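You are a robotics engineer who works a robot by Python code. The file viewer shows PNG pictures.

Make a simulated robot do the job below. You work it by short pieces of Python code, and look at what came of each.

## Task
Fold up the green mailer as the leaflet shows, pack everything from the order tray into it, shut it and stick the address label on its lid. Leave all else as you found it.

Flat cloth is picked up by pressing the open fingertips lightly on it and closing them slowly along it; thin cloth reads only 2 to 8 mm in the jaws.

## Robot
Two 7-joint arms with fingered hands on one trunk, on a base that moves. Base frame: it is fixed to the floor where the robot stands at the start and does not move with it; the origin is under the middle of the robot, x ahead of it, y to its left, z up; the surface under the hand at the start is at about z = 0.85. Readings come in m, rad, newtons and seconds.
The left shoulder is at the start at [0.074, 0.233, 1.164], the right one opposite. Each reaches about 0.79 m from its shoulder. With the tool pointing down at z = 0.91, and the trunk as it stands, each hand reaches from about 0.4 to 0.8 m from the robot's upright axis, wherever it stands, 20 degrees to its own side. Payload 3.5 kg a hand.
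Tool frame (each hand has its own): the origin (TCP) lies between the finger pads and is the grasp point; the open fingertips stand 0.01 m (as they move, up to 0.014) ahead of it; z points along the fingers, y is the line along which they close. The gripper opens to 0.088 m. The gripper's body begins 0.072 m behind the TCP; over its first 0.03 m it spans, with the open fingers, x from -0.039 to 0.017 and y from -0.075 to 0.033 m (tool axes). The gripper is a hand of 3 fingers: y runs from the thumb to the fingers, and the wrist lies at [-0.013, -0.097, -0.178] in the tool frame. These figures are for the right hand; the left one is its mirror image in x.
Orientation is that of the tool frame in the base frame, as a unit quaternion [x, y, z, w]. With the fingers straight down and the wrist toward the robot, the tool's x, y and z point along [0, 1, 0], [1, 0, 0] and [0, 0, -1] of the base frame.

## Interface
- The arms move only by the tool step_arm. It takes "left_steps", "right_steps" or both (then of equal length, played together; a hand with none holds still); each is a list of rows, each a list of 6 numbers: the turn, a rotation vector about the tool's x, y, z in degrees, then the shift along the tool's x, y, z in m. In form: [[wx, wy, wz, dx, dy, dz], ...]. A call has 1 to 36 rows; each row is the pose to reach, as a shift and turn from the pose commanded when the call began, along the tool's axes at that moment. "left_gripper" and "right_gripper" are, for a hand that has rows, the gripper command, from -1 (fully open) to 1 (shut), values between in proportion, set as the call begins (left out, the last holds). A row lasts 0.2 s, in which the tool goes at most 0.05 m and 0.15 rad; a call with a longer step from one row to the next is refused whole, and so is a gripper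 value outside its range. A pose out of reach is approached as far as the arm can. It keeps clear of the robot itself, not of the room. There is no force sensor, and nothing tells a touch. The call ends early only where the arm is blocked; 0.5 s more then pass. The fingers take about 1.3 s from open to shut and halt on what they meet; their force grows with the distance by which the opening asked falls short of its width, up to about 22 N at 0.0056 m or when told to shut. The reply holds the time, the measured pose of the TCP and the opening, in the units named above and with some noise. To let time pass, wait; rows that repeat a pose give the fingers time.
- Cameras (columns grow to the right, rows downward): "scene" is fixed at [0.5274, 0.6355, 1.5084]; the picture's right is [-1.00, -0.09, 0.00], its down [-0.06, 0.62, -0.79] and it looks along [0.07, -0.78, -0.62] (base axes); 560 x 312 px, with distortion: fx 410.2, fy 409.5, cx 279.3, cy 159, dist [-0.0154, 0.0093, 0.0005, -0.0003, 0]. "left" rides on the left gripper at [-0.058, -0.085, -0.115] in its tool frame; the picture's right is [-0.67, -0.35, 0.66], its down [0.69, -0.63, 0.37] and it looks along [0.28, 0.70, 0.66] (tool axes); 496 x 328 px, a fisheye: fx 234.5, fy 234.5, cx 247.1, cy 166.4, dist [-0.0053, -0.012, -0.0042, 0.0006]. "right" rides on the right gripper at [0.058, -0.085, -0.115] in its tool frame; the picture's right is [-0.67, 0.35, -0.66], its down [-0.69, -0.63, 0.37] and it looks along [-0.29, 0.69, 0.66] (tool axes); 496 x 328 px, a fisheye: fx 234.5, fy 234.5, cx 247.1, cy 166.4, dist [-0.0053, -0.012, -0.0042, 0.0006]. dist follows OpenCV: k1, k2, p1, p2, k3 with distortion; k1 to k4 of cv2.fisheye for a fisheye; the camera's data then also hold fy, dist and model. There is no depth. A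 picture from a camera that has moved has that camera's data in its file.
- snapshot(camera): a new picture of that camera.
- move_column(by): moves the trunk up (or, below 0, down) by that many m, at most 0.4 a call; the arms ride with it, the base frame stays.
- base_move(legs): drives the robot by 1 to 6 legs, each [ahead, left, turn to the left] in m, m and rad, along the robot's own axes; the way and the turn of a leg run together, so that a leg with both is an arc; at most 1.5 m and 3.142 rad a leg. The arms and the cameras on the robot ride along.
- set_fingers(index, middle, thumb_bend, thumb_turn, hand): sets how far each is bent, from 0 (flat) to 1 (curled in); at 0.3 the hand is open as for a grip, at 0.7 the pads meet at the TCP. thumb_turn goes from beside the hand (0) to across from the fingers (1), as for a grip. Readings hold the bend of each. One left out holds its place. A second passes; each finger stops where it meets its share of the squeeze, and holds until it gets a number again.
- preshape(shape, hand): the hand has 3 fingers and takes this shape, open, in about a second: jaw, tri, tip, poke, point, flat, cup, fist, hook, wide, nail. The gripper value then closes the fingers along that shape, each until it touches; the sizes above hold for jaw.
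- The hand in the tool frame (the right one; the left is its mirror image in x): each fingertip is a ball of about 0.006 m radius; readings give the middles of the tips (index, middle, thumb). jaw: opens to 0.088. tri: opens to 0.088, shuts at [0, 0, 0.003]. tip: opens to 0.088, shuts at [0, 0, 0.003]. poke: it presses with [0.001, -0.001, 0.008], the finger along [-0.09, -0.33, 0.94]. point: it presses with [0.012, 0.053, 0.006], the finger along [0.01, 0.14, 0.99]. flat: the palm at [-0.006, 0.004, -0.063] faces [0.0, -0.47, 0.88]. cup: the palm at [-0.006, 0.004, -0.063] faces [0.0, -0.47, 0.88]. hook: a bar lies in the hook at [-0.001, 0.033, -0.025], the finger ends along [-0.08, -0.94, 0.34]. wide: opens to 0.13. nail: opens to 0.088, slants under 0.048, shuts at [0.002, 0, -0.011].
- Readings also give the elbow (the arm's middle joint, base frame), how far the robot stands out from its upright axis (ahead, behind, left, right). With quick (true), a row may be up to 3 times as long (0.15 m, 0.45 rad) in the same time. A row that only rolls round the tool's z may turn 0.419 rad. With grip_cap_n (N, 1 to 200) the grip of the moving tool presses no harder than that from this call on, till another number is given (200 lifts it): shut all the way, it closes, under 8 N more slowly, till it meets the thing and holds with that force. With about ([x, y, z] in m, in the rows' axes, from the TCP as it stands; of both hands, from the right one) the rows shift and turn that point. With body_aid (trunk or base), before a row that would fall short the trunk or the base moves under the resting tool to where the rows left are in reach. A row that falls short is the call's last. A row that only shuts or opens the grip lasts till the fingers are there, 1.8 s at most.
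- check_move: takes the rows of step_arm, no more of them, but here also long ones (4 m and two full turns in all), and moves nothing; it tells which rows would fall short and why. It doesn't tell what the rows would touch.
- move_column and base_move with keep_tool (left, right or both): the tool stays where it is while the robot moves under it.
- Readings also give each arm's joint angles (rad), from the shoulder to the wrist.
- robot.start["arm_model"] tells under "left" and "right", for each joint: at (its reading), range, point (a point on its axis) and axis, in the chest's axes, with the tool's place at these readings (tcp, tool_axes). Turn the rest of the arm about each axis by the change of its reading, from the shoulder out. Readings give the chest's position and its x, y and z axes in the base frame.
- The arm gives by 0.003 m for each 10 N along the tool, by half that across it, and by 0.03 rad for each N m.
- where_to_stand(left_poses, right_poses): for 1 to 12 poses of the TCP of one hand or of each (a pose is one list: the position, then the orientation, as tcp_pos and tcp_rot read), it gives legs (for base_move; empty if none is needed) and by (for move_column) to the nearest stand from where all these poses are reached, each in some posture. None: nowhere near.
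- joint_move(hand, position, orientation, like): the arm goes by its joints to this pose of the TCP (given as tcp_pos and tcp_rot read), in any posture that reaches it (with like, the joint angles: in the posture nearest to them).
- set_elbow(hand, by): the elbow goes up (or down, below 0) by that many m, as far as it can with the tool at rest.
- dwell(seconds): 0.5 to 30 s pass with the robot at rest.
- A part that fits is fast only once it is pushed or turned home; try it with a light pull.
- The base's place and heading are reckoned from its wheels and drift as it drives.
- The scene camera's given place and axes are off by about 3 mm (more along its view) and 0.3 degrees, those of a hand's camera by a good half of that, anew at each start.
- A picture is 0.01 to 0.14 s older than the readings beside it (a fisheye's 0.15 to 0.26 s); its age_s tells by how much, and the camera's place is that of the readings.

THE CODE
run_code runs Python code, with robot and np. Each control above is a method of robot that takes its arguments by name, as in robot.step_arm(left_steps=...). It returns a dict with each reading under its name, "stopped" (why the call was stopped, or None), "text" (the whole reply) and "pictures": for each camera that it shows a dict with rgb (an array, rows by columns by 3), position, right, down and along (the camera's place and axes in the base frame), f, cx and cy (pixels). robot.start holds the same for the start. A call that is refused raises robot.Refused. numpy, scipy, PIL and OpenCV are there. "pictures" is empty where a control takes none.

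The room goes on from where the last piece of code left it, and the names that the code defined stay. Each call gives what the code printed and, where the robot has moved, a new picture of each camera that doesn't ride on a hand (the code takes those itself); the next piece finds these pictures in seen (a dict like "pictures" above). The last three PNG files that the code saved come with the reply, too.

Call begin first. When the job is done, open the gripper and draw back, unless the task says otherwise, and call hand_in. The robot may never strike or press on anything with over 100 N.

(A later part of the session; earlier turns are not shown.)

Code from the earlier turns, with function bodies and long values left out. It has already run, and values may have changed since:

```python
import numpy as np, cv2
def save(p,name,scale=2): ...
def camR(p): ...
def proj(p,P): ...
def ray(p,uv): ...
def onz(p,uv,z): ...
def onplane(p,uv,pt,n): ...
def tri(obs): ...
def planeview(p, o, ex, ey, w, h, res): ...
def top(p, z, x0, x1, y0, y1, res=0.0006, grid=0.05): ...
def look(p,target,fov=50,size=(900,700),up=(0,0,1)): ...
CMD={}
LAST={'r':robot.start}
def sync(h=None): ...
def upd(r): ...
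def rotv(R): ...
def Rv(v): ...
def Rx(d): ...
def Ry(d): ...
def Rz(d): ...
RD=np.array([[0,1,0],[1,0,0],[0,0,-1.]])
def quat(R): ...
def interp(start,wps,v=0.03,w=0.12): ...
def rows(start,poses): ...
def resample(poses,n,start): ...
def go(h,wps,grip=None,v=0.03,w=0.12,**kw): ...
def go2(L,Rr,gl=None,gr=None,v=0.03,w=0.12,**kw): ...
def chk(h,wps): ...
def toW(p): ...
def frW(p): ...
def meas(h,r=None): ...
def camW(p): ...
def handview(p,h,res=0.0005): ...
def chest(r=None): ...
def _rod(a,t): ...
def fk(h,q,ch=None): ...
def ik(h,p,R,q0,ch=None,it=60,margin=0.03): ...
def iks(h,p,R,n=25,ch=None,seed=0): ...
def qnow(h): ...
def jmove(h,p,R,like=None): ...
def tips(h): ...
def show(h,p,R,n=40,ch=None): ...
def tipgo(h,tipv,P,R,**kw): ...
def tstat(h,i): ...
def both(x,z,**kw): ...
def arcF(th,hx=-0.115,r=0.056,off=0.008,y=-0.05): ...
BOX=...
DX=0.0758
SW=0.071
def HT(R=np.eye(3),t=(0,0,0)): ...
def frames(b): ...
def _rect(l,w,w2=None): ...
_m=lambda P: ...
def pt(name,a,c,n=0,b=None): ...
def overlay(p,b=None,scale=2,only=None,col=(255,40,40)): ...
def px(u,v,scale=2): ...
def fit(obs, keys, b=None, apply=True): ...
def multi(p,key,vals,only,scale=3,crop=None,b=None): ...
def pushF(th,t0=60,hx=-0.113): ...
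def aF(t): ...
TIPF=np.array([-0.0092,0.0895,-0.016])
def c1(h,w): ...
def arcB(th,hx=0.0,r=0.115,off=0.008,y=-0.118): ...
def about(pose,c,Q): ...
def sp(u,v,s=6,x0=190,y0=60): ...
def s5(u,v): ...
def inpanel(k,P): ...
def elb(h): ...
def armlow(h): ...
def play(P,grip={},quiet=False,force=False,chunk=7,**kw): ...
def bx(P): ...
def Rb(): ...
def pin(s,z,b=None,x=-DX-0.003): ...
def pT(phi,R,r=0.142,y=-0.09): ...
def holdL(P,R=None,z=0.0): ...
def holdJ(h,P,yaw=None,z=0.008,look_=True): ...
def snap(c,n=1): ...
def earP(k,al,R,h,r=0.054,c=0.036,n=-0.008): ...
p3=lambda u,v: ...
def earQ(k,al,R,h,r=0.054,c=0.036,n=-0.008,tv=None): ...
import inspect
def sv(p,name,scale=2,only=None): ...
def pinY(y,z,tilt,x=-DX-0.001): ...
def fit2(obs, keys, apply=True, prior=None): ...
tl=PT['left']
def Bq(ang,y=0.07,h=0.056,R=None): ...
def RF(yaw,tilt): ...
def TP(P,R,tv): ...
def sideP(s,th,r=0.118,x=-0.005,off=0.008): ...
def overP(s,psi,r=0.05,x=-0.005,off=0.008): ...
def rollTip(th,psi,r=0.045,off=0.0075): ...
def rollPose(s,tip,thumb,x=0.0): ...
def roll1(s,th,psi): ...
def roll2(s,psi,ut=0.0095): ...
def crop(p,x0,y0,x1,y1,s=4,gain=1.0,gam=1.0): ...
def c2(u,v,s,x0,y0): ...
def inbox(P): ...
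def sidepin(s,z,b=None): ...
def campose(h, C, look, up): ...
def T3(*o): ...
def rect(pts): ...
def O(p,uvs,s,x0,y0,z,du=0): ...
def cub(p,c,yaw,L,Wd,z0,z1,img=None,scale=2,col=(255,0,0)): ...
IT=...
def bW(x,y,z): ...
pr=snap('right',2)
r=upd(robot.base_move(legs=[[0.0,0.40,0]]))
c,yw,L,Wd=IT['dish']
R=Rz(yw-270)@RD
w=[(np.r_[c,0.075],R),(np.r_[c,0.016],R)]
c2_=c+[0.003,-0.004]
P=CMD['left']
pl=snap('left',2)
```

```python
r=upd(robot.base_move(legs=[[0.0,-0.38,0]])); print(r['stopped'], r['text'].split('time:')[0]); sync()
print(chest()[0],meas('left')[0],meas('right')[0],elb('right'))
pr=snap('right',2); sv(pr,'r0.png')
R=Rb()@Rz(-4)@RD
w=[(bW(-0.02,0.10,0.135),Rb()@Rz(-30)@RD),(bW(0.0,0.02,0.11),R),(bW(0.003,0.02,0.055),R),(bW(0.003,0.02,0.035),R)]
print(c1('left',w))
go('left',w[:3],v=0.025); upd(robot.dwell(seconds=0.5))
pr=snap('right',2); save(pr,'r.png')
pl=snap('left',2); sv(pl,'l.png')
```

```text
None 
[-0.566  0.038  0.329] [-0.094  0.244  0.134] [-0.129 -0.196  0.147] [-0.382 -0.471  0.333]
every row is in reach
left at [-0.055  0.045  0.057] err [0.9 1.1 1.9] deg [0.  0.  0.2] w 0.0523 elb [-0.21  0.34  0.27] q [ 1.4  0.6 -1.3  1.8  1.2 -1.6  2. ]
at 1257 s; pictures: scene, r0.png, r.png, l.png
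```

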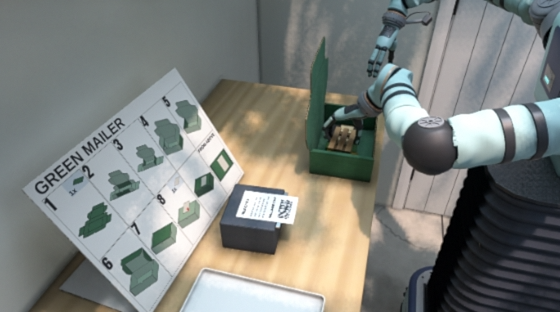

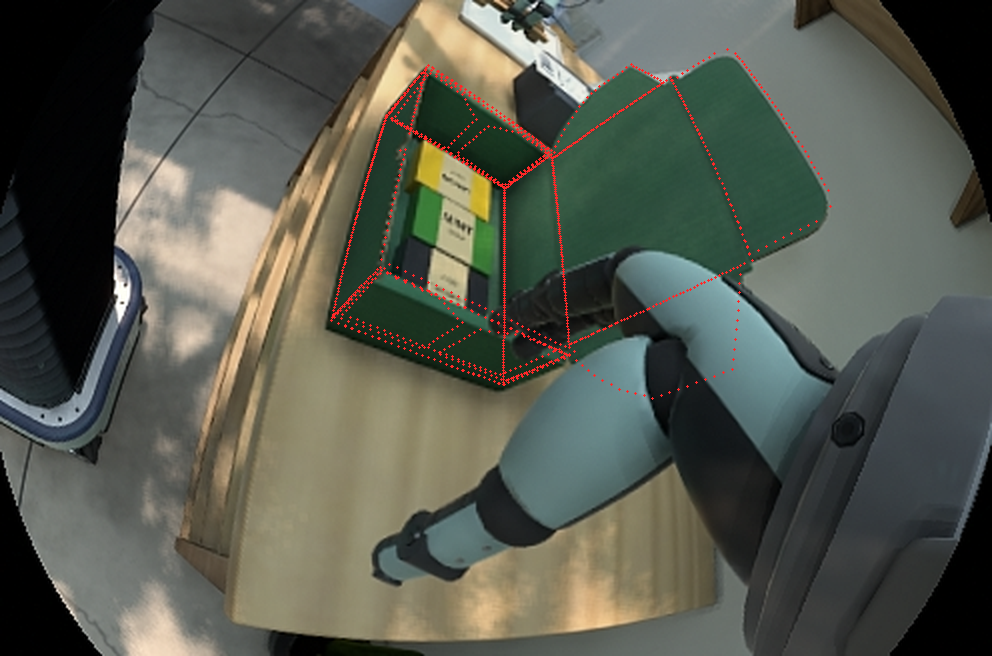

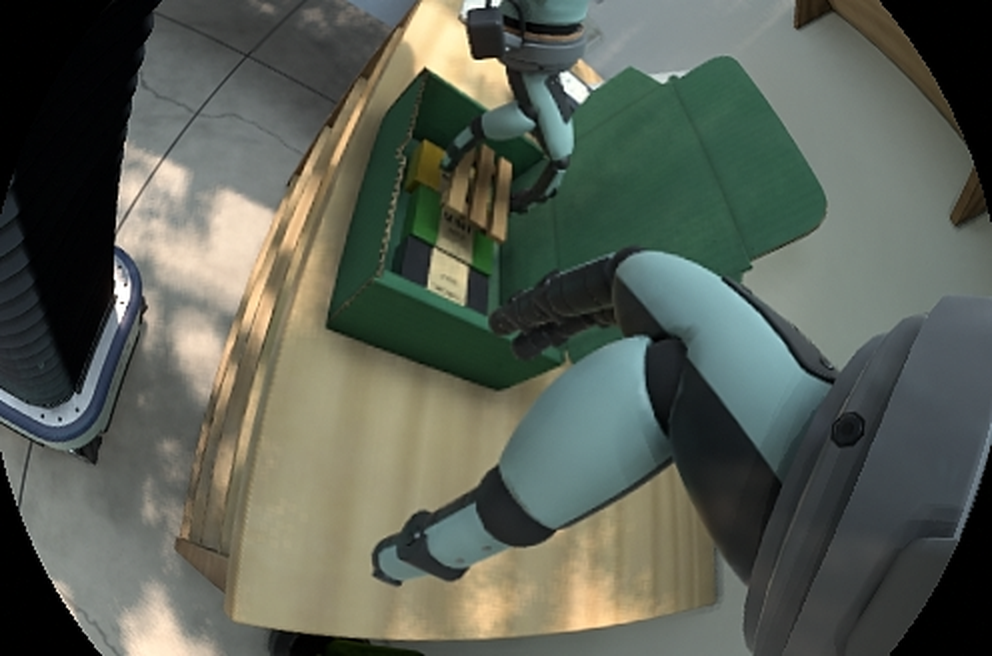

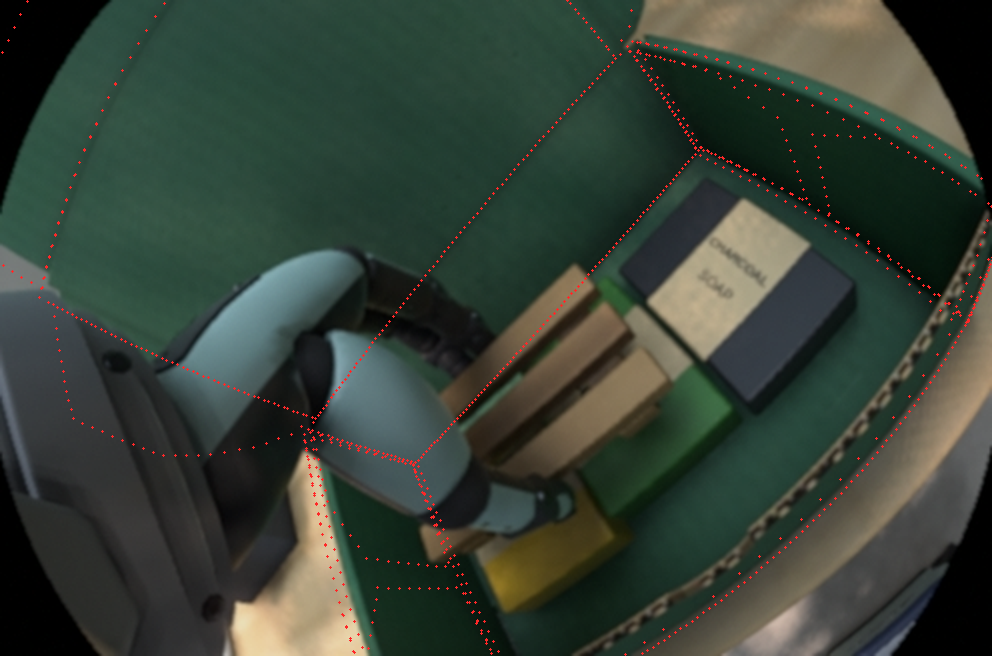

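```python
BOX['y']-=0.003; BOX['x']-=0.001
go('left',[(bW(0.003,0.021,0.035),R)],v=0.005)
P=CMD['left']; go('left',[P,P],grip=-0.55,quiet=True)
go('left',[(bW(0.0,0.021,0.06),R),(bW(-0.008,0.025,0.12),R),(bW(-0.05,0.19,0.16),Rz(-60)@RD)],v=0.03,quiet=True)
go('right',[(np.array([-0.11,-0.15,0.17]),Rz(60)@RD)],quiet=True); upd(robot.dwell(seconds=0.5))
pr=snap('right',3); sv(pr,'r.png')
pl=snap('left',3); sv(pl,'l.png')
```

```text
left at [-0.054  0.044  0.035] err [2.7 2.4 0.1] deg [ 0.1 -0.1  0.2] w 0.0521 elb [-0.21  0.34  0.26] q [ 1.3  0.6 -1.4  1.7  1.1 -1.6  2. ]
at 1275 s; pictures: scene, r.png, l.png
```

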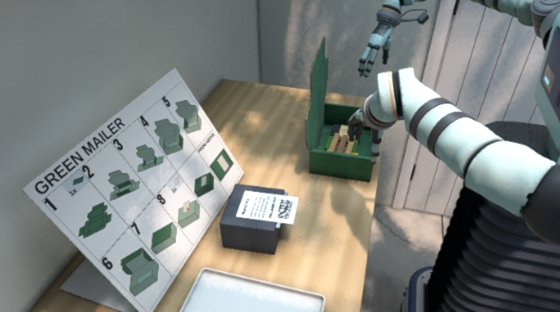

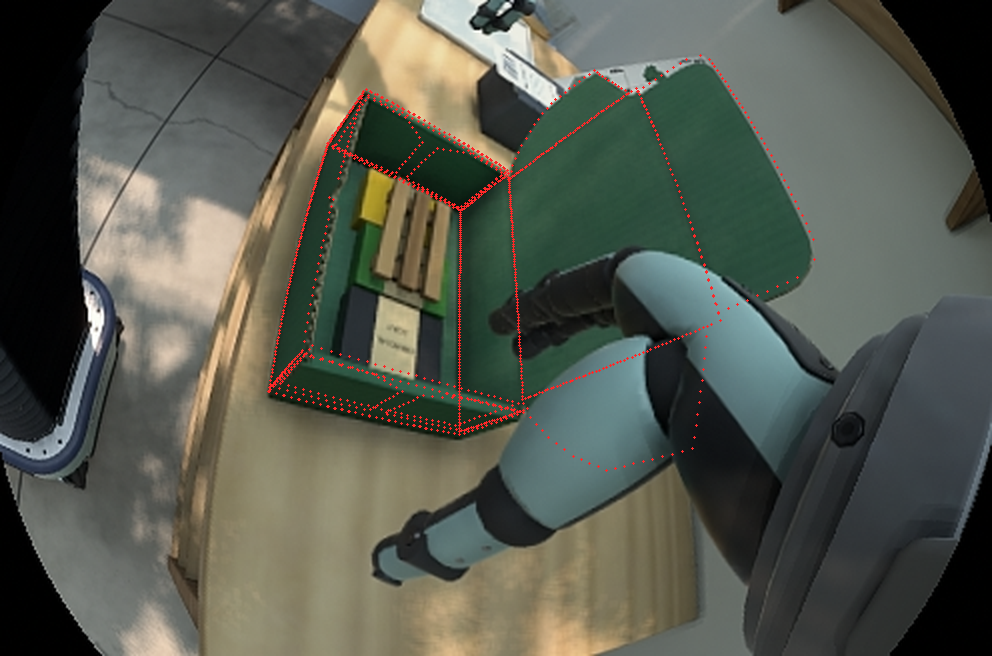

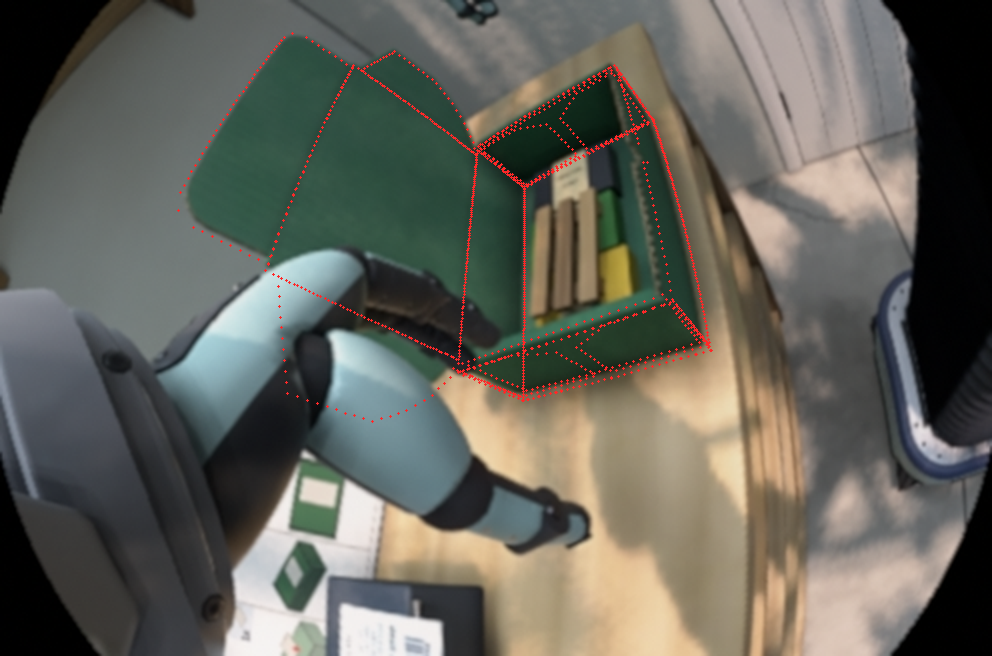

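```python
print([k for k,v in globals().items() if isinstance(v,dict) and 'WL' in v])
for k,v in list(globals().items()):
    if isinstance(v,dict) and 'WL' in v and not np.isscalar(v['WL']): print(k,np.round(np.array(v['WL']),4).tolist(),np.round(np.array(v['T']),4).tolist())
print(BOX,chest())
print(pt('WL',0.05,-0.1),pt('WR',0.05,0.1),pt('WL',0.05,-0.1,-0.01),pt('T',0.05,0.02,-0.01),pt('L',0.05,0.02,-0.01))
```

```text
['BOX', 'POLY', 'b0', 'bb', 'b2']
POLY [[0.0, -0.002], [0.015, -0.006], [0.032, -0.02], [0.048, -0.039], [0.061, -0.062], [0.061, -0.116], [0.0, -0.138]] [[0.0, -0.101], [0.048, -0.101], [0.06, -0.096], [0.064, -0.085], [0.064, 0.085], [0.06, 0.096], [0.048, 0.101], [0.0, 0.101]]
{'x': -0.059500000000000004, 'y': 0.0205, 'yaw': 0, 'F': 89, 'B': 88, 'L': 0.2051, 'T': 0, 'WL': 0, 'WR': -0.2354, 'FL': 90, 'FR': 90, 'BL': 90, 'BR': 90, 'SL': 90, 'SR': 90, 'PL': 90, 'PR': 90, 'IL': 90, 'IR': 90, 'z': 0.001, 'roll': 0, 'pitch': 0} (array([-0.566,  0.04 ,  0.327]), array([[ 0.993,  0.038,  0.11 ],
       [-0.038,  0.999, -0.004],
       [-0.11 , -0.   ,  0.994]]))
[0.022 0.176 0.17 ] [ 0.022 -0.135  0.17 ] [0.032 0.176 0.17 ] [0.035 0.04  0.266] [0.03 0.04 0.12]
at 1275 s; pictures: none, as the robot has not moved
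```

```python
print({k:v for k,v in LAST['r'].items() if k not in('text','pictures') and ('out' in k or 'base' in k or 'column' in k)})
go2([(np.array([-0.15,0.24,0.19]),Rz(-70)@RD)],[(np.array([-0.15,-0.2,0.19]),Rz(70)@RD)],quiet=True)
r=upd(robot.base_move(legs=[[0.07,-0.015,0.03]])); print(r['stopped'], r['text'].split('time:')[0]); sync()
print(chest(),meas('left')[0],meas('right')[0])
def wingP(s,al,w,a,n,b=None):
    bb=dict(b or BOX); k='WL' if s>0 else 'WR'; bb[k]=al
    return pt(k,w,-s*a,n,bb)
def fork(s,al,tilt=15,d=0.036,wt=0.050,at=0.103,dz=0.0,gap=0.014):
    # thumb behind the wing, middle finger in front
    dh=d*np.cos(np.radians(tilt))
    dl=np.degrees(np.arcsin(gap/np.hypot(dh,0.009))+np.arctan2(0.009,dh))
    R=Rb()@Rz(s*(-90-dl+al))@Ry(-tilt)@RD
    T=wingP(s,al,wt,at,-gap/2)+[0,0,dz]
    return (T-R@np.array([0,-d/2,0.003]),R)
for tilt in (5,15):
  for s,h in ((1,'left'),(-1,'right')):
    w=[fork(s,0,tilt,dz=0.06),fork(s,0,tilt)]+[fork(s,a,15) for a in (25,50,75,95)]+[fork(s,50,15,dz=0.06)]
    print(tilt,h,c1(h,w))
pr=snap('right',3); sv(pr,'r.png')
pl=snap('left',3); sv(pl,'l.png')
```

```text
{'stands out': [0.514, 0.263, 0.561, 0.544]}
None 
(array([-0.495,  0.021,  0.328]), array([[ 0.994,  0.01 ,  0.112],
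       [-0.01 ,  1.   , -0.001],
       [-0.112,  0.   ,  0.994]])) [-0.084  0.238  0.188] [-0.074 -0.202  0.19 ]
5 left left hand would fall short: row 1 (row 1: joint 5 at its end (1 is at the shoulder); short by 0.008 m and 0.07 rad; another posture of the arm reaches the last pose; with body_aid the robot looks for a place from which the rows are in reach)
5 right right hand would fall short: row 1 (row 1: joint 5 at its end (1 is at the shoulder); short by 0.009 m and 0.07 rad; another posture of the arm reaches the last pose; with body_aid the robot looks for a place from which the rows are in reach)
15 left left hand would fall short: row 1, 2 (row 1: joint 5 at its end (1 is at the shoulder); short by 0.025 m and 0.209 rad; another posture of the arm reaches the last pose; with body_aid the robot looks for a place from which the rows are in reach)
15 right right hand would fall short: row 1, 2 (row 1: joint 5 at its end (1 is at the shoulder); short by 0.026 m and 0.192 rad; another posture of the arm reaches the last pose; with body_aid the robot looks for a place from which the rows are in reach)
at 1286 s; pictures: scene, r.png, l.png
```

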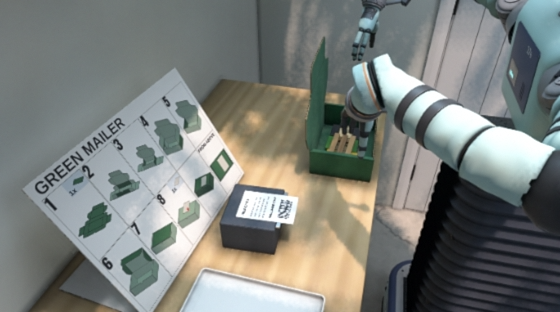

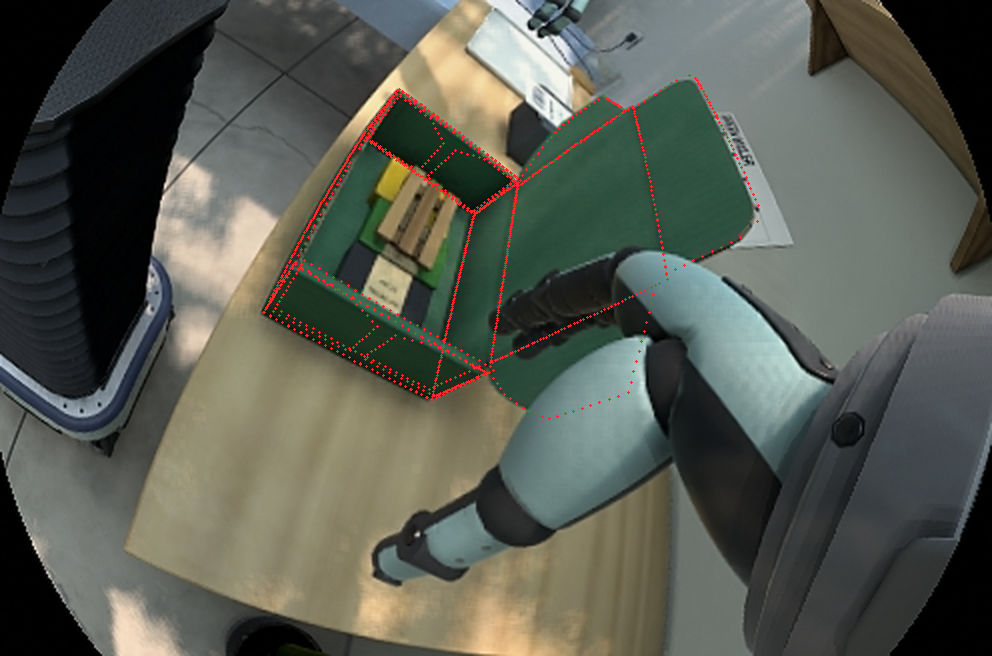

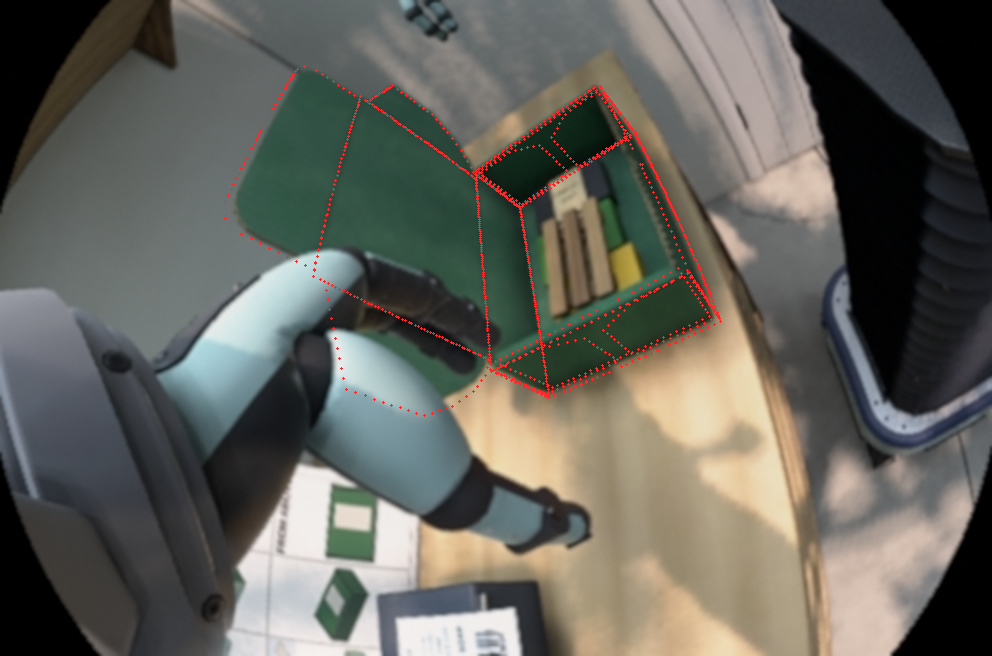

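```python
ch0=chest()
import types
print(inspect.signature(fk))
def tryik(h,P,q0,dz=0,dx=0):
    ch=(ch0[0]+[dx,0,dz],ch0[1])
    return ik(h,P[0],P[1],np.array(q0,float),ch)
for dz in (0,0.1,0.2):
  for tilt in (-10,5,15):
    print('dz',dz,'tilt',tilt); show('left',*fork(1,0,tilt,dz=0.03),n=14,ch=(ch0[0]+[0,0,dz],ch0[1]))
```

```text
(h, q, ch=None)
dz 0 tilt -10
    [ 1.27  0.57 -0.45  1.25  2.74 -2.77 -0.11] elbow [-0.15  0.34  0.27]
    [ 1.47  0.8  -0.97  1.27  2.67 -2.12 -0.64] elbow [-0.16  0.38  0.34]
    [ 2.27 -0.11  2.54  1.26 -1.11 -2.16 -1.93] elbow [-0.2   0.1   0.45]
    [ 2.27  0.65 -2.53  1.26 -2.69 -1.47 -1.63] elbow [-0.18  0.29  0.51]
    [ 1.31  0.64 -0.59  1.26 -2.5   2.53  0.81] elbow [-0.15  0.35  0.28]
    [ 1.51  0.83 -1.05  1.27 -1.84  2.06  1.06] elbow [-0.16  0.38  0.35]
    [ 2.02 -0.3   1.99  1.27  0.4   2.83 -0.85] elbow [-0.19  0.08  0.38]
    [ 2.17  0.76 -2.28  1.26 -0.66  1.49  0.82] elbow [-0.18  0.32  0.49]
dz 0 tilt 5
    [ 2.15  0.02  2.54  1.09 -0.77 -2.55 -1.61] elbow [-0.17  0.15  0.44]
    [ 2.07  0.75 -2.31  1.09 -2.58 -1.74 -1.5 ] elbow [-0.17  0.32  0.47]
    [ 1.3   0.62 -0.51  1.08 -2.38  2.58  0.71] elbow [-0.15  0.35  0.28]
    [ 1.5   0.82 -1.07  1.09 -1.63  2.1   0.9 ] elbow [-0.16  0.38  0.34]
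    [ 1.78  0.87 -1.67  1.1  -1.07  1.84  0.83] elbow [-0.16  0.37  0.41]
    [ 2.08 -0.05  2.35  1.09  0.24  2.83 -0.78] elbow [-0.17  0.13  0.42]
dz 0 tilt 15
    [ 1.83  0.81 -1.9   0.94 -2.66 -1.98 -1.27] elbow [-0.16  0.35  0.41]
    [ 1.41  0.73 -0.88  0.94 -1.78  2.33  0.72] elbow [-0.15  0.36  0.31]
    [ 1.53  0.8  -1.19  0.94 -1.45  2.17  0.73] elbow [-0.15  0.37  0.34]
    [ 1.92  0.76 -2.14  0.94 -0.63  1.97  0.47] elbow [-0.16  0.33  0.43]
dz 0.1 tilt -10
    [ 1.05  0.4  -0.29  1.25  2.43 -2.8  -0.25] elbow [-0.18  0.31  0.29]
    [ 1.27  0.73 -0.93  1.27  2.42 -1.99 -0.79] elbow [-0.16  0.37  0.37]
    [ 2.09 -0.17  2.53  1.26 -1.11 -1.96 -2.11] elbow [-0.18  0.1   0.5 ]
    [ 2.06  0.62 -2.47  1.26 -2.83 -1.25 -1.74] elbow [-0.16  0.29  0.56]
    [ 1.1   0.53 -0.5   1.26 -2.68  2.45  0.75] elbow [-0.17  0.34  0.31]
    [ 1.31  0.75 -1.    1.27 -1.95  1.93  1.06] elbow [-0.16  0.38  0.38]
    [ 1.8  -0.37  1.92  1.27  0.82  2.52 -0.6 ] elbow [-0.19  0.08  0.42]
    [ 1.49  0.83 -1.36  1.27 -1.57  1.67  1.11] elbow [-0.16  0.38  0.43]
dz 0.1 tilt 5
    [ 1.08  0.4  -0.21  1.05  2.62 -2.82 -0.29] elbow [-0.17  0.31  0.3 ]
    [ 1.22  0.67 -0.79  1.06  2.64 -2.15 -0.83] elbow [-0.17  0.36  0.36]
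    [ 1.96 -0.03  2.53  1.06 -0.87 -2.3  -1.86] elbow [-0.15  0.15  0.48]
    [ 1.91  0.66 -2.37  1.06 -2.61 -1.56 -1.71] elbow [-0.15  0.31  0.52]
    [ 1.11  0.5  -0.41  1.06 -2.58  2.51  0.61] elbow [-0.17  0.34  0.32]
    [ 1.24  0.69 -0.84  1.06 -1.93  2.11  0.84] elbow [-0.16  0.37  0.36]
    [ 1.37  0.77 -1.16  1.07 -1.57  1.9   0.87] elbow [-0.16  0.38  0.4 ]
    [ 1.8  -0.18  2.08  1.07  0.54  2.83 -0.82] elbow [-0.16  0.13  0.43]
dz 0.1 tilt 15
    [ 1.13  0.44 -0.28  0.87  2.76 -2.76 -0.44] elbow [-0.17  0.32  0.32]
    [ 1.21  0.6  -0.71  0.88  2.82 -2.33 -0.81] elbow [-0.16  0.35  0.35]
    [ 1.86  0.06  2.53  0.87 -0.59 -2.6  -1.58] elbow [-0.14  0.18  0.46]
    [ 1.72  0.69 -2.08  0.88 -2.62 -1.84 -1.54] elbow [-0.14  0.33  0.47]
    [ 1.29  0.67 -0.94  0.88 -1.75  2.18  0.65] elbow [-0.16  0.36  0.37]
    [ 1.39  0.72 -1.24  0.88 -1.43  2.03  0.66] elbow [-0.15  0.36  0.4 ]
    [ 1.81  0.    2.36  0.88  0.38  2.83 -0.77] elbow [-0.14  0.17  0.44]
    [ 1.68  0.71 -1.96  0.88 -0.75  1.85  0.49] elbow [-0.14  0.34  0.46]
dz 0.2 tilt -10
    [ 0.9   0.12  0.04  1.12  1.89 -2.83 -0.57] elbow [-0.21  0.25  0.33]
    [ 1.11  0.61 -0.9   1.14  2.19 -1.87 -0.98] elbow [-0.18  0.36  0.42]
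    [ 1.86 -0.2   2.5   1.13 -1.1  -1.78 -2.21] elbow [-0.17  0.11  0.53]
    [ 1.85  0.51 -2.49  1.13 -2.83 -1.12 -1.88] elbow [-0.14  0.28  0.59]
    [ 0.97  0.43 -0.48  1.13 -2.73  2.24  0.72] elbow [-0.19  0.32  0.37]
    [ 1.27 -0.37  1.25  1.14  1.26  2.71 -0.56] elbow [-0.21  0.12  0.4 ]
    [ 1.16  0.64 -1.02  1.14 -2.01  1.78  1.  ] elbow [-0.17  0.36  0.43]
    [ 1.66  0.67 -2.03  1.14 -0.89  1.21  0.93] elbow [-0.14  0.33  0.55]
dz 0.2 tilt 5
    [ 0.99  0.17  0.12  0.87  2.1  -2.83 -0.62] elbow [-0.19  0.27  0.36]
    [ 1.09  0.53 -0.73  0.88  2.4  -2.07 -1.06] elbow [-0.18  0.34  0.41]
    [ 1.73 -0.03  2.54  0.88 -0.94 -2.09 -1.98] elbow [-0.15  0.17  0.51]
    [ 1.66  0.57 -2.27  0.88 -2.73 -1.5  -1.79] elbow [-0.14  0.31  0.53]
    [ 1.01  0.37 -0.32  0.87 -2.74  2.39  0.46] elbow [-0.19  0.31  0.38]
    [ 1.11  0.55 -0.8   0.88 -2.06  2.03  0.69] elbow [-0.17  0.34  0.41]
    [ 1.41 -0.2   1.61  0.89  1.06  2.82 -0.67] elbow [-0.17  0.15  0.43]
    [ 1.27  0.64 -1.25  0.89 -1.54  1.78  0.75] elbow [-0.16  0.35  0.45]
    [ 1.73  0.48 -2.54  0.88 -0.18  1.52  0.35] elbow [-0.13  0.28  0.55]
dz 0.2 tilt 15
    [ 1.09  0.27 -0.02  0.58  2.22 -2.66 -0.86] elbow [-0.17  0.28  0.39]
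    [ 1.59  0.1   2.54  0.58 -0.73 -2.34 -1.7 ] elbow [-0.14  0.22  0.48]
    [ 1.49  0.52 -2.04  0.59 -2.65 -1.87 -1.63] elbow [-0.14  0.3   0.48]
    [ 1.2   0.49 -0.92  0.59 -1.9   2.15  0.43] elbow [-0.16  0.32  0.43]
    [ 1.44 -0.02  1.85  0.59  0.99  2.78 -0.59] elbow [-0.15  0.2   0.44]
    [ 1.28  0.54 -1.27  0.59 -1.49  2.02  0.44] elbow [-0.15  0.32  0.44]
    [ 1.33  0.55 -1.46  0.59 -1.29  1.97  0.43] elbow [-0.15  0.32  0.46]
at 1286 s; pictures: none, as the robot has not moved
```

```python
r=upd(robot.move_column(by=0.13,keep_tool='both')); print(r['stopped'], r['text'].split('time:')[0]); sync()
print(chest(),meas('left')[0],meas('right')[0],qnow('left'),qnow('right'))
def tl_(a): return np.interp(a,[0,60],[3,15])
for s,h in ((1,'left'),(-1,'right')):
    w=[fork(s,0,tl_(0),dz=0.055),fork(s,0,tl_(0))]+[fork(s,a,tl_(a)) for a in (25,50,75,95)]+[fork(s,50,15,dz=0.06)]
    print(h,c1(h,w))
```

```text
None 
(array([-0.525,  0.022,  0.458]), array([[ 1.   ,  0.01 ,  0.017],
       [-0.01 ,  1.   , -0.   ],
       [-0.017, -0.   ,  1.   ]])) [-0.086  0.237  0.188] [-0.076 -0.203  0.188] [ 0.841  1.304 -1.033  1.948  1.936 -0.911 -0.278] [ 0.819  1.223 -0.946  1.848  2.019 -1.054 -0.368]
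left every row is in reach
right every row is in reach
at 1292 s; pictures: scene
```

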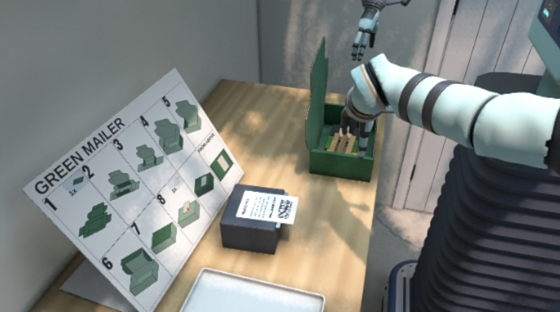

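```python
def sh(P,d): return (P[0]+np.array(d),P[1])
L0=fork(1,0,3,dz=0.055); R0=fork(-1,0,3,dz=0.055)
go2([sh(L0,[-0.05,0.04,0.0]),L0],[sh(R0,[-0.05,-0.04,0.0]),R0],gl=-0.09,gr=-0.09,v=0.02,grip_cap_n=5)
upd(robot.dwell(seconds=0.5))
for h in ('left','right'): print([inbox(t).round(3).tolist() for t in tips(h)])
print(inbox(wingP(1,0,0.03,0.11,0)))
pr=snap('right',3); sv(pr,'r.png',only=['WR','L','T','B'])
pl=snap('left',3); sv(pl,'l.png',only=['WL','L','T','B'])
```

```text
left at [0.022 0.161 0.234] err [ 3.3 -0.4  1.8] deg [-0.1  0.1  0.1] w 0.0489 elb [-0.18  0.34  0.42] q [ 1.3  0.6 -1.   0.8  2.7 -2.1 -1. ]
right at [ 0.02  -0.12   0.233] err [1.3 0.3 0.8] deg [-0.   0.2 -0.1] w 0.0479 elb [-0.19 -0.29  0.41] q [ 1.3  0.6 -1.   0.8  2.7 -2.1 -1. ]
[[0.06, 0.119, 0.23], [0.071, 0.111, 0.231], [0.1, 0.165, 0.228]]
[[0.057, -0.119, 0.23], [0.069, -0.111, 0.23], [0.097, -0.164, 0.228]]
[0.082 0.135 0.179]
at 1298 s; pictures: scene, r.png, l.png
```

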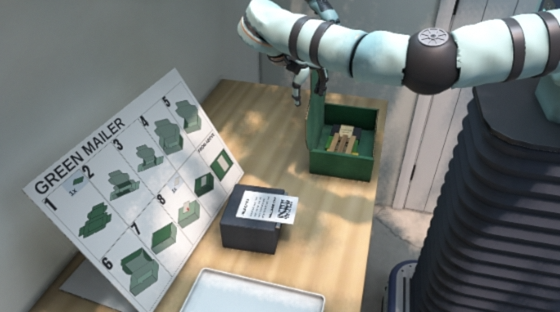

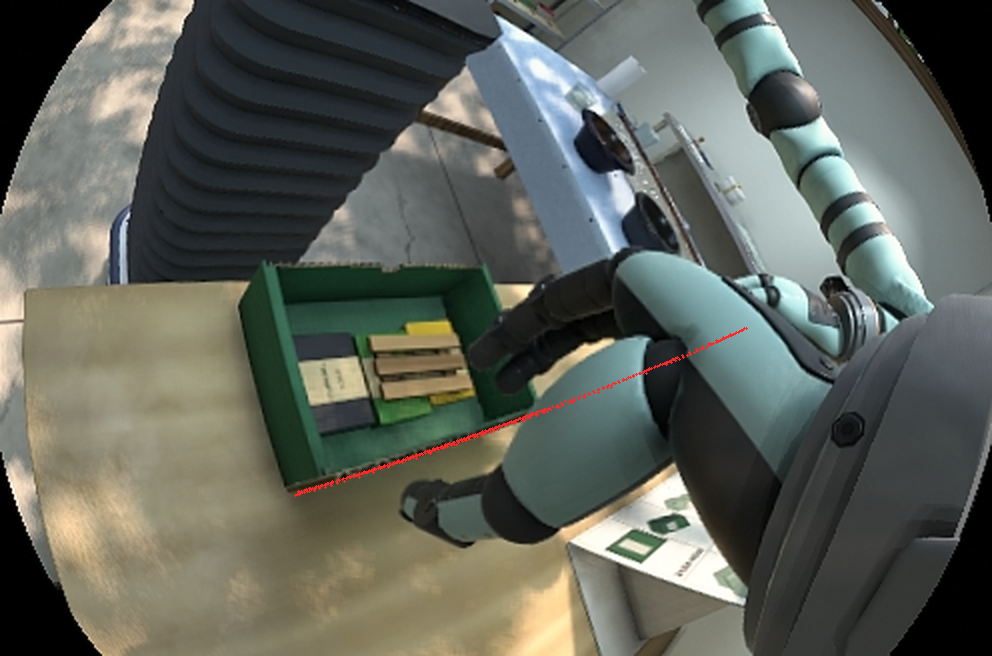

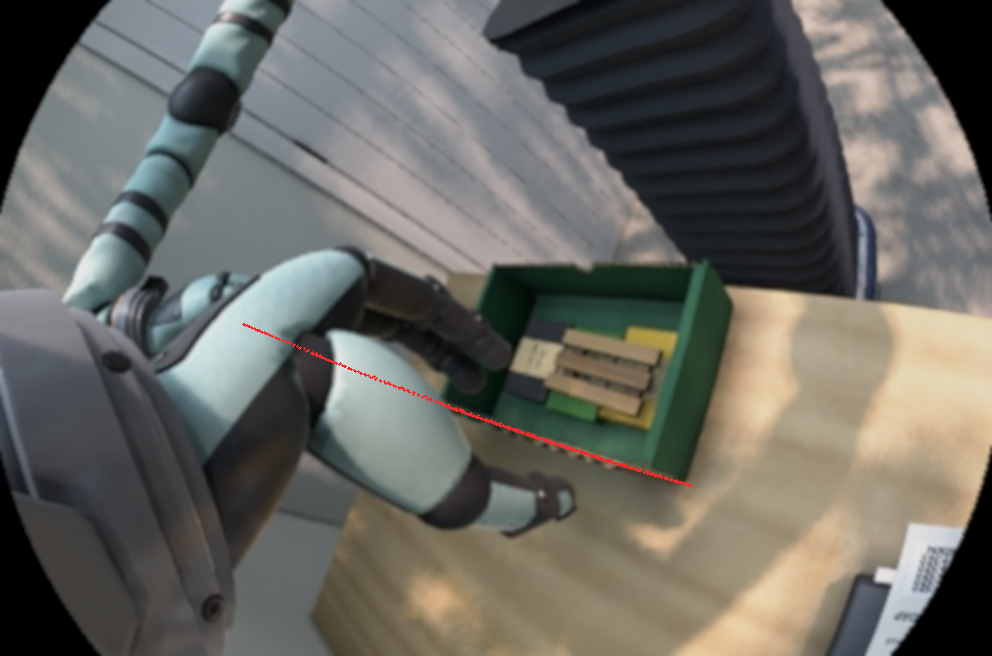

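```python
go2([sh(fork(1,0,3,dz=0.05),[-0.002,0,0]),sh(fork(1,0,3),[-0.002,0,0])],[sh(fork(-1,0,3,dz=0.05),[-0.001,0,0]),sh(fork(-1,0,3),[-0.001,0,0])],v=0.01,quiet=True)
go2([fork(1,3,3)]*2,[fork(-1,3,3)]*2,gl=0.455,gr=0.455,quiet=True)
for h in ('left','right'): print([inbox(t).round(3).tolist() for t in tips(h)])
go2([fork(1,a,tl_(a)) for a in (15,30,45)],[fork(-1,a,tl_(a)) for a in (15,30,45)],v=0.01,w=0.08)
BOX['WL']=45;BOX['WR']=45
pr=snap('right',3); sv(pr,'r.png',only=['WR','L','T','B'])
pl=snap('left',3); sv(pl,'l.png',only=['WL','L','T','B'])
```

```text
[[0.063, 0.13, 0.175], [0.074, 0.122, 0.175], [0.089, 0.159, 0.174]]
[[0.062, -0.127, 0.174], [0.073, -0.119, 0.175], [0.089, -0.159, 0.173]]
left at [-0.005  0.15   0.181] err [ 0.7  0.9 -0.1] deg [ 0.3 -0.  -0.2] w 0.0234 elb [-0.25  0.43  0.35] q [ 0.9  0.8 -0.8  1.5  2.2 -1.2 -0.7]
right at [-0.006 -0.11   0.184] err [-0.3 -1.   2.6] deg [-0.3 -0.1  0.2] w 0.0223 elb [-0.27 -0.39  0.34] q [ 0.8  0.8 -0.8  1.4  2.1 -1.3 -0.6]
at 1305 s; pictures: scene, r.png, l.png
```

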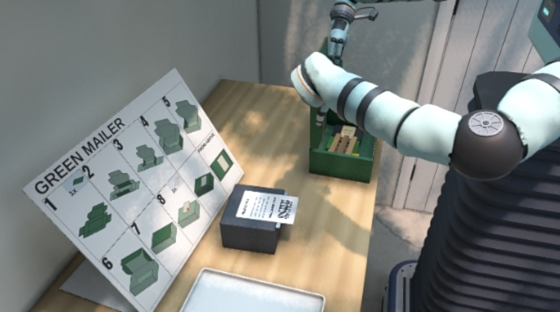

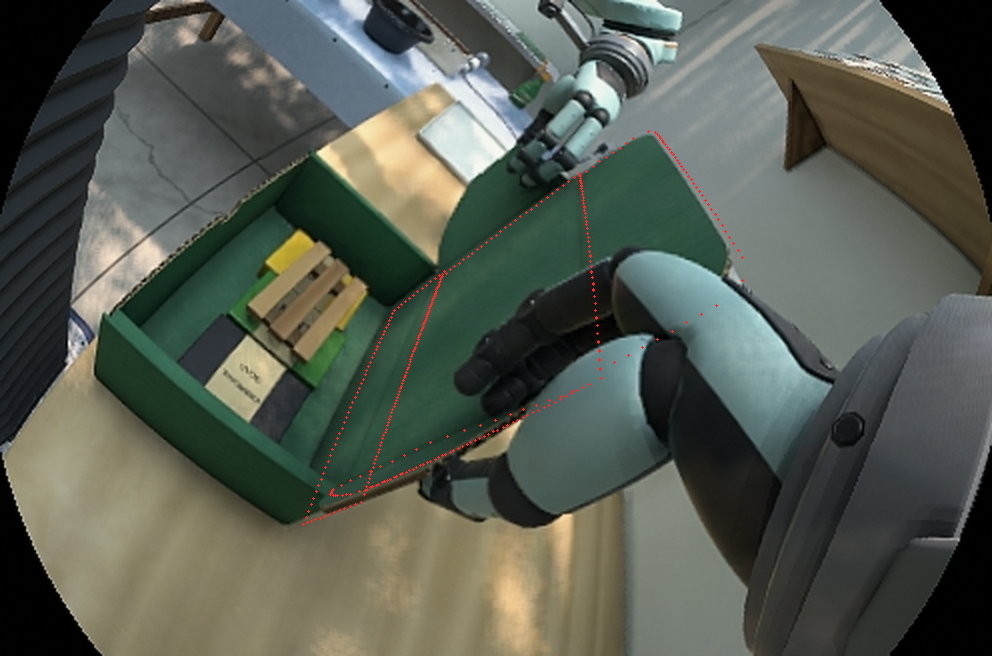

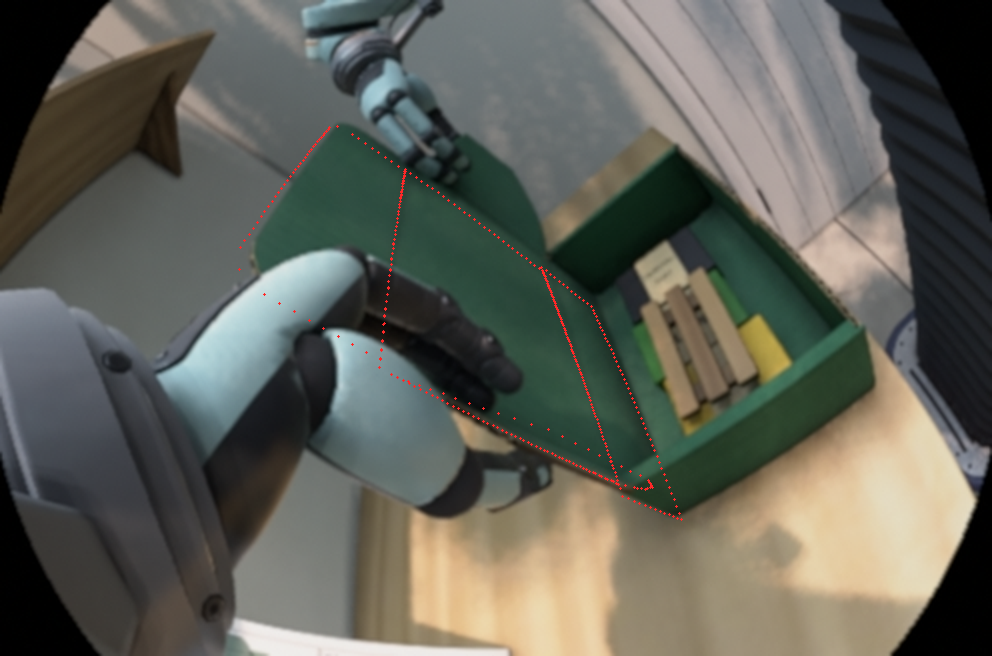

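```python
go2([fork(1,a,15) for a in (60,75,88,98)],[fork(-1,a,15) for a in (60,75,88,98)],v=0.01,w=0.08)
BOX['WL']=90;BOX['WR']=90
pr=snap('right',3); sv(pr,'r.png',only=['WR','WL','L','T','B','F'])
pl=snap('left',3); sv(pl,'l.png',only=['WL','WR','L','T','B','F'])
```

```text
left at [-0.013  0.119  0.184] err [1.2 1.6 1.2] deg [ 0.4  0.2 -0.1] w 0.0238 elb [-0.29  0.43  0.3 ] q [ 0.7  0.8 -0.8  2.   0.8 -1.2  1. ]
right at [-0.014 -0.077  0.185] err [-0.2  0.1  2.7] deg [-0.2  0.1 -0.1] w 0.0182 elb [-0.3  -0.38  0.28] q [ 0.6  0.7 -0.7  2.   0.8 -1.2  0.9]
at 1309 s; pictures: scene, r.png, l.png
```

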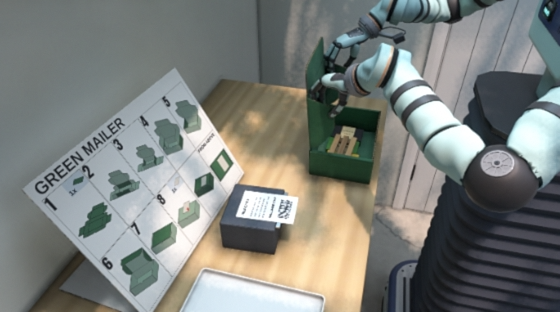

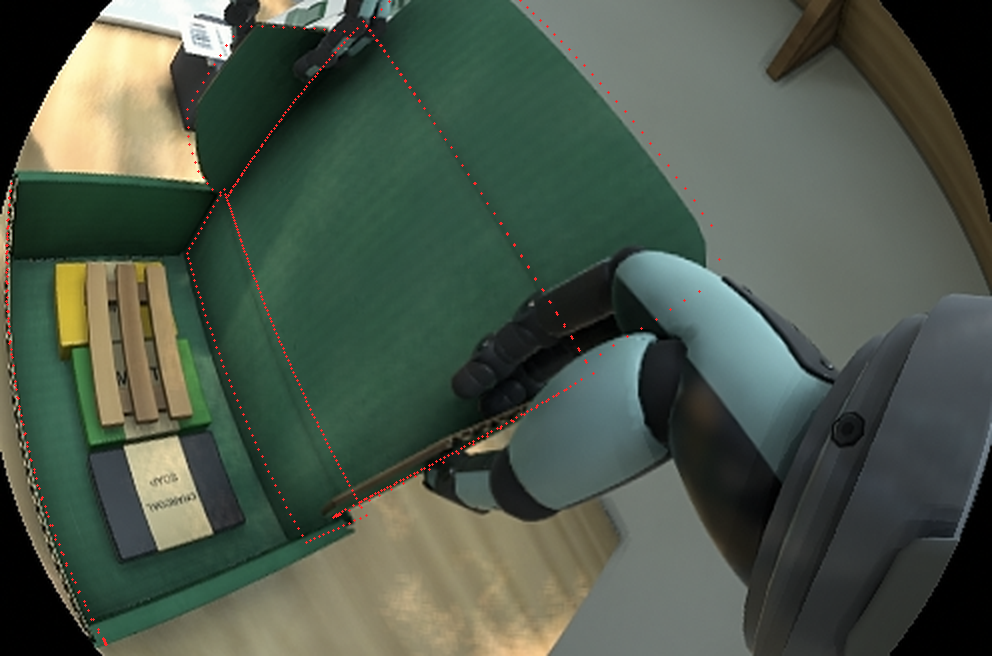

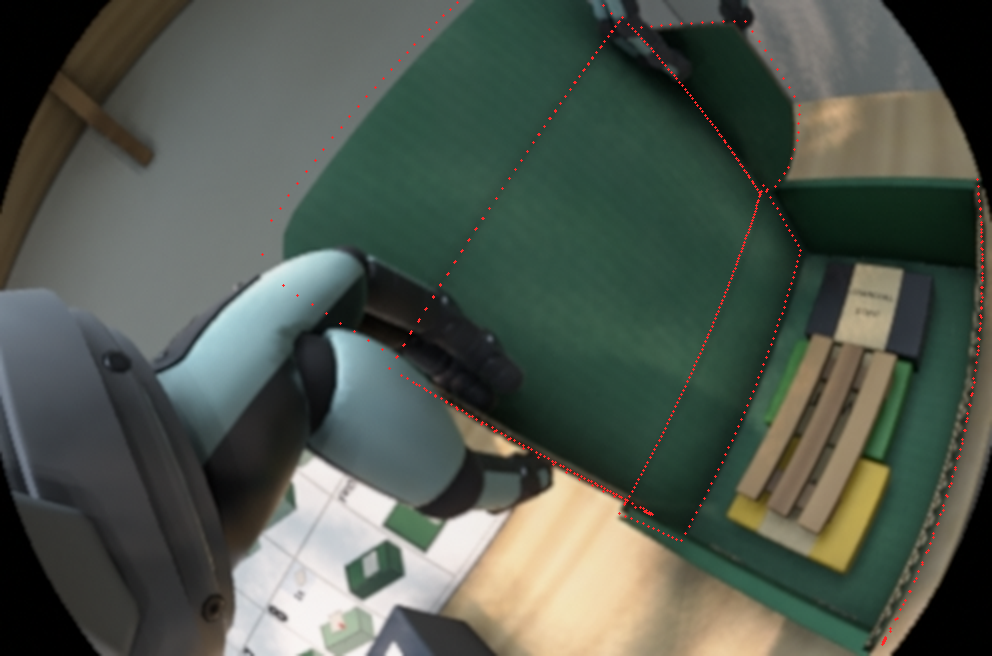

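```python
go2([fork(1,a,15) for a in (85,70,55)],[fork(-1,a,15) for a in (85,70,55)],v=0.012,w=0.1,quiet=True)
go2([fork(1,55,15)]*2,[fork(-1,55,15)]*2,gl=0.05,gr=0.05,quiet=True)
go2([fork(1,55,15,dz=0.055),(np.array([-0.10,0.23,0.23]),Rz(-65)@RD)],[fork(-1,55,15,dz=0.055),(np.array([-0.10,-0.19,0.23]),Rz(65)@RD)],v=0.02,quiet=True)
upd(robot.dwell(seconds=0.5))
BOX['WL']=52;BOX['WR']=52
pr=snap('right',3); sv(pr,'r.png',only=['WR','WL','L','T','B','F','SR'])
pl=snap('left',3); sv(pl,'l.png',only=['WL','WR','L','T','B','F','SL'])
```

```text
at 1318 s; pictures: scene, r.png, l.png
```

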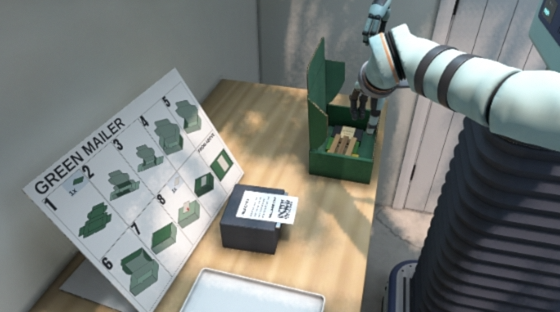

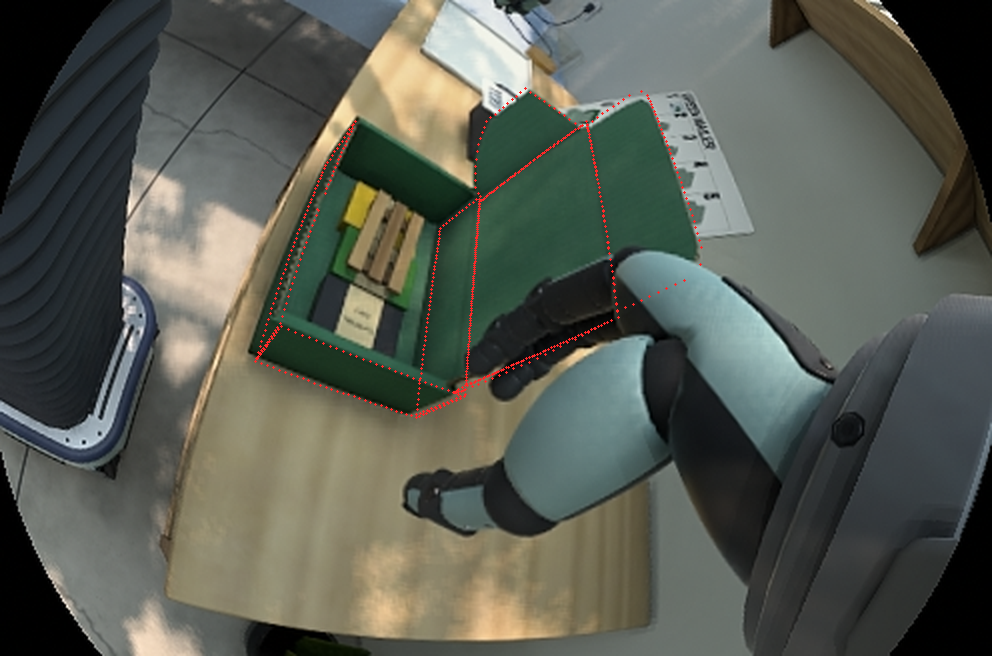

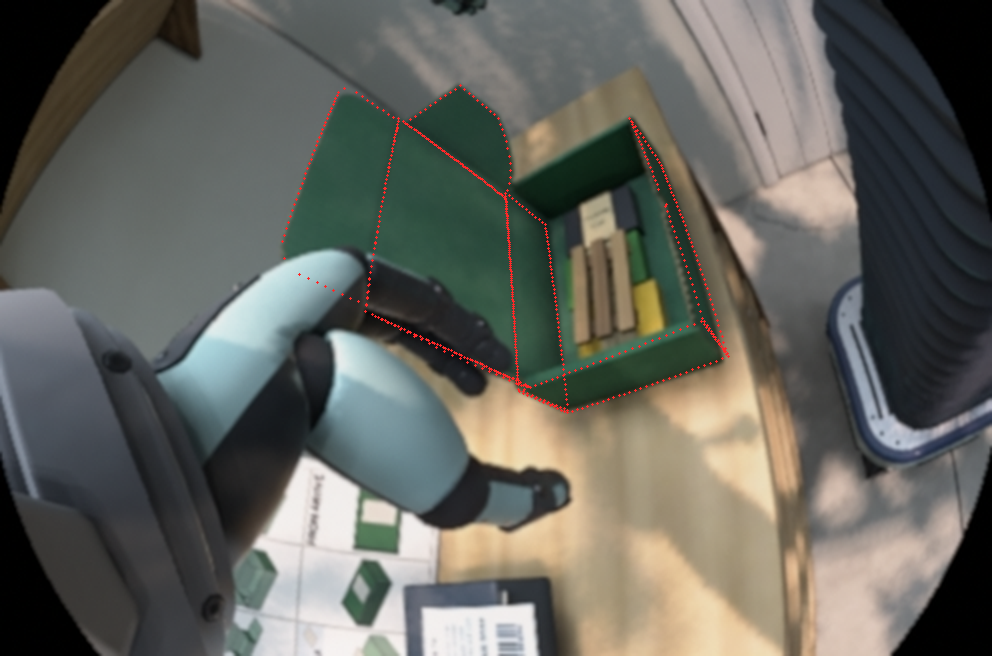

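```python
fit2([(pr,'SR',0,-DX,249,353),(pr,'SR',0,DX,410,414),(pr,'SL',SW,DX,356,117),(pl,'SL',0,DX,723,360),(pl,'SL',0,-DX,569,411),(pl,'SR',SW,-DX,632,119)],['x','y','yaw'])
BOX['WL']=49;BOX['WR']=51
upd(robot.preshape(shape='flat',hand='right')); upd(robot.preshape(shape='point',hand='left')); sync()
Rk=RF(38,27)
def back(z,n=0.0075): return (pt('L',z-0.0695,-0.02,n)-Rk@TIPF,Rk)
Rp=Rb()@Rz(-65)@RD
def tuckQ(tau,r=0.05,y=0.02,n=-0.0075):
    bb=dict(BOX); bb['T']=tau; return (pt('T',r,y,n,bb)-Rp@tl,Rp)
print(c1('right',[back(0.197,0.08),back(0.197),back(0.178)]))
print(c1('left',[sh(tuckQ(-15),[-0.05,0.03,0.05]),sh(tuckQ(-15),[0,0,0.05]),tuckQ(-15),tuckQ(50),tuckQ(105)]))
print(tips('left'),tips('right'))
```

```text
{'x': -0.062, 'y': 0.0223, 'yaw': -1.5901} res [ 0.6  0.4  0.1  0.7  1.4  0.3  2.4  0.5 -1.   0.6  0.3 -1.7]
every row is in reach
every row is in reach
[[-0.087  0.177  0.233]
 [-0.095  0.241  0.275]
 [-0.1    0.199  0.256]] [[-0.073 -0.11   0.254]
 [-0.052 -0.109  0.248]
 [-0.111 -0.129  0.272]]
at 1321 s; pictures: scene
```

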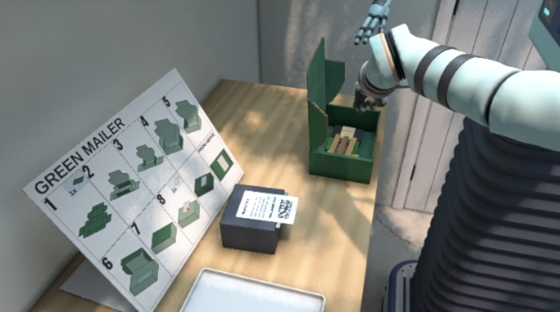

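```python
go('right',[back(0.197,0.07),back(0.197,0.02)],v=0.025,quiet=True)
go('right',[back(0.197)],v=0.006)
go('left',[sh(tuckQ(-15),[-0.06,0.05,0.05]),sh(tuckQ(-15),[0,0,0.05]),tuckQ(-15)],v=0.025)
pl=snap('left',2); sv(pl,'l0.png',only=['WL','WR','L','T','B','F','SL'])
go('left',[tuckQ(a) for a in (0,15,30,42,55)],v=0.008)
BOX['T']=55
pr=snap('right',2); sv(pr,'r.png',only=['WR','WL','L','T','B','F','SR'])
pl=snap('left',2); sv(pl,'l.png',only=['WL','WR','L','T','B','F','SL'])
```

```text
right at [-0.05  -0.037  0.143] err [ 2.1 -1.7 -0.3] deg [ 0.  -0.  -0.4] w 0.0805 elb [-0.36 -0.36  0.23] q [ 0.4  0.6 -0.7  2.   0.5 -0.8  0.7]
left at [0.031 0.095 0.262] err [-0.5  1.8  0.9] deg [-0.2 -0.3  0. ] w 0.0 elb [-0.2   0.39  0.43] q [ 1.2  0.8 -1.1  1.5  1.9 -1.2  0. ]
left at [-0.025  0.094  0.254] err [ 0.7 -1.3  2.9] deg [-0.6 -0.5  0.3] w 0.0 elb [-0.22  0.43  0.43] q [ 1.2  0.9 -1.1  1.8  1.8 -1.1  0.2]
at 1332 s; pictures: scene, l0.png, r.png, l.png
```

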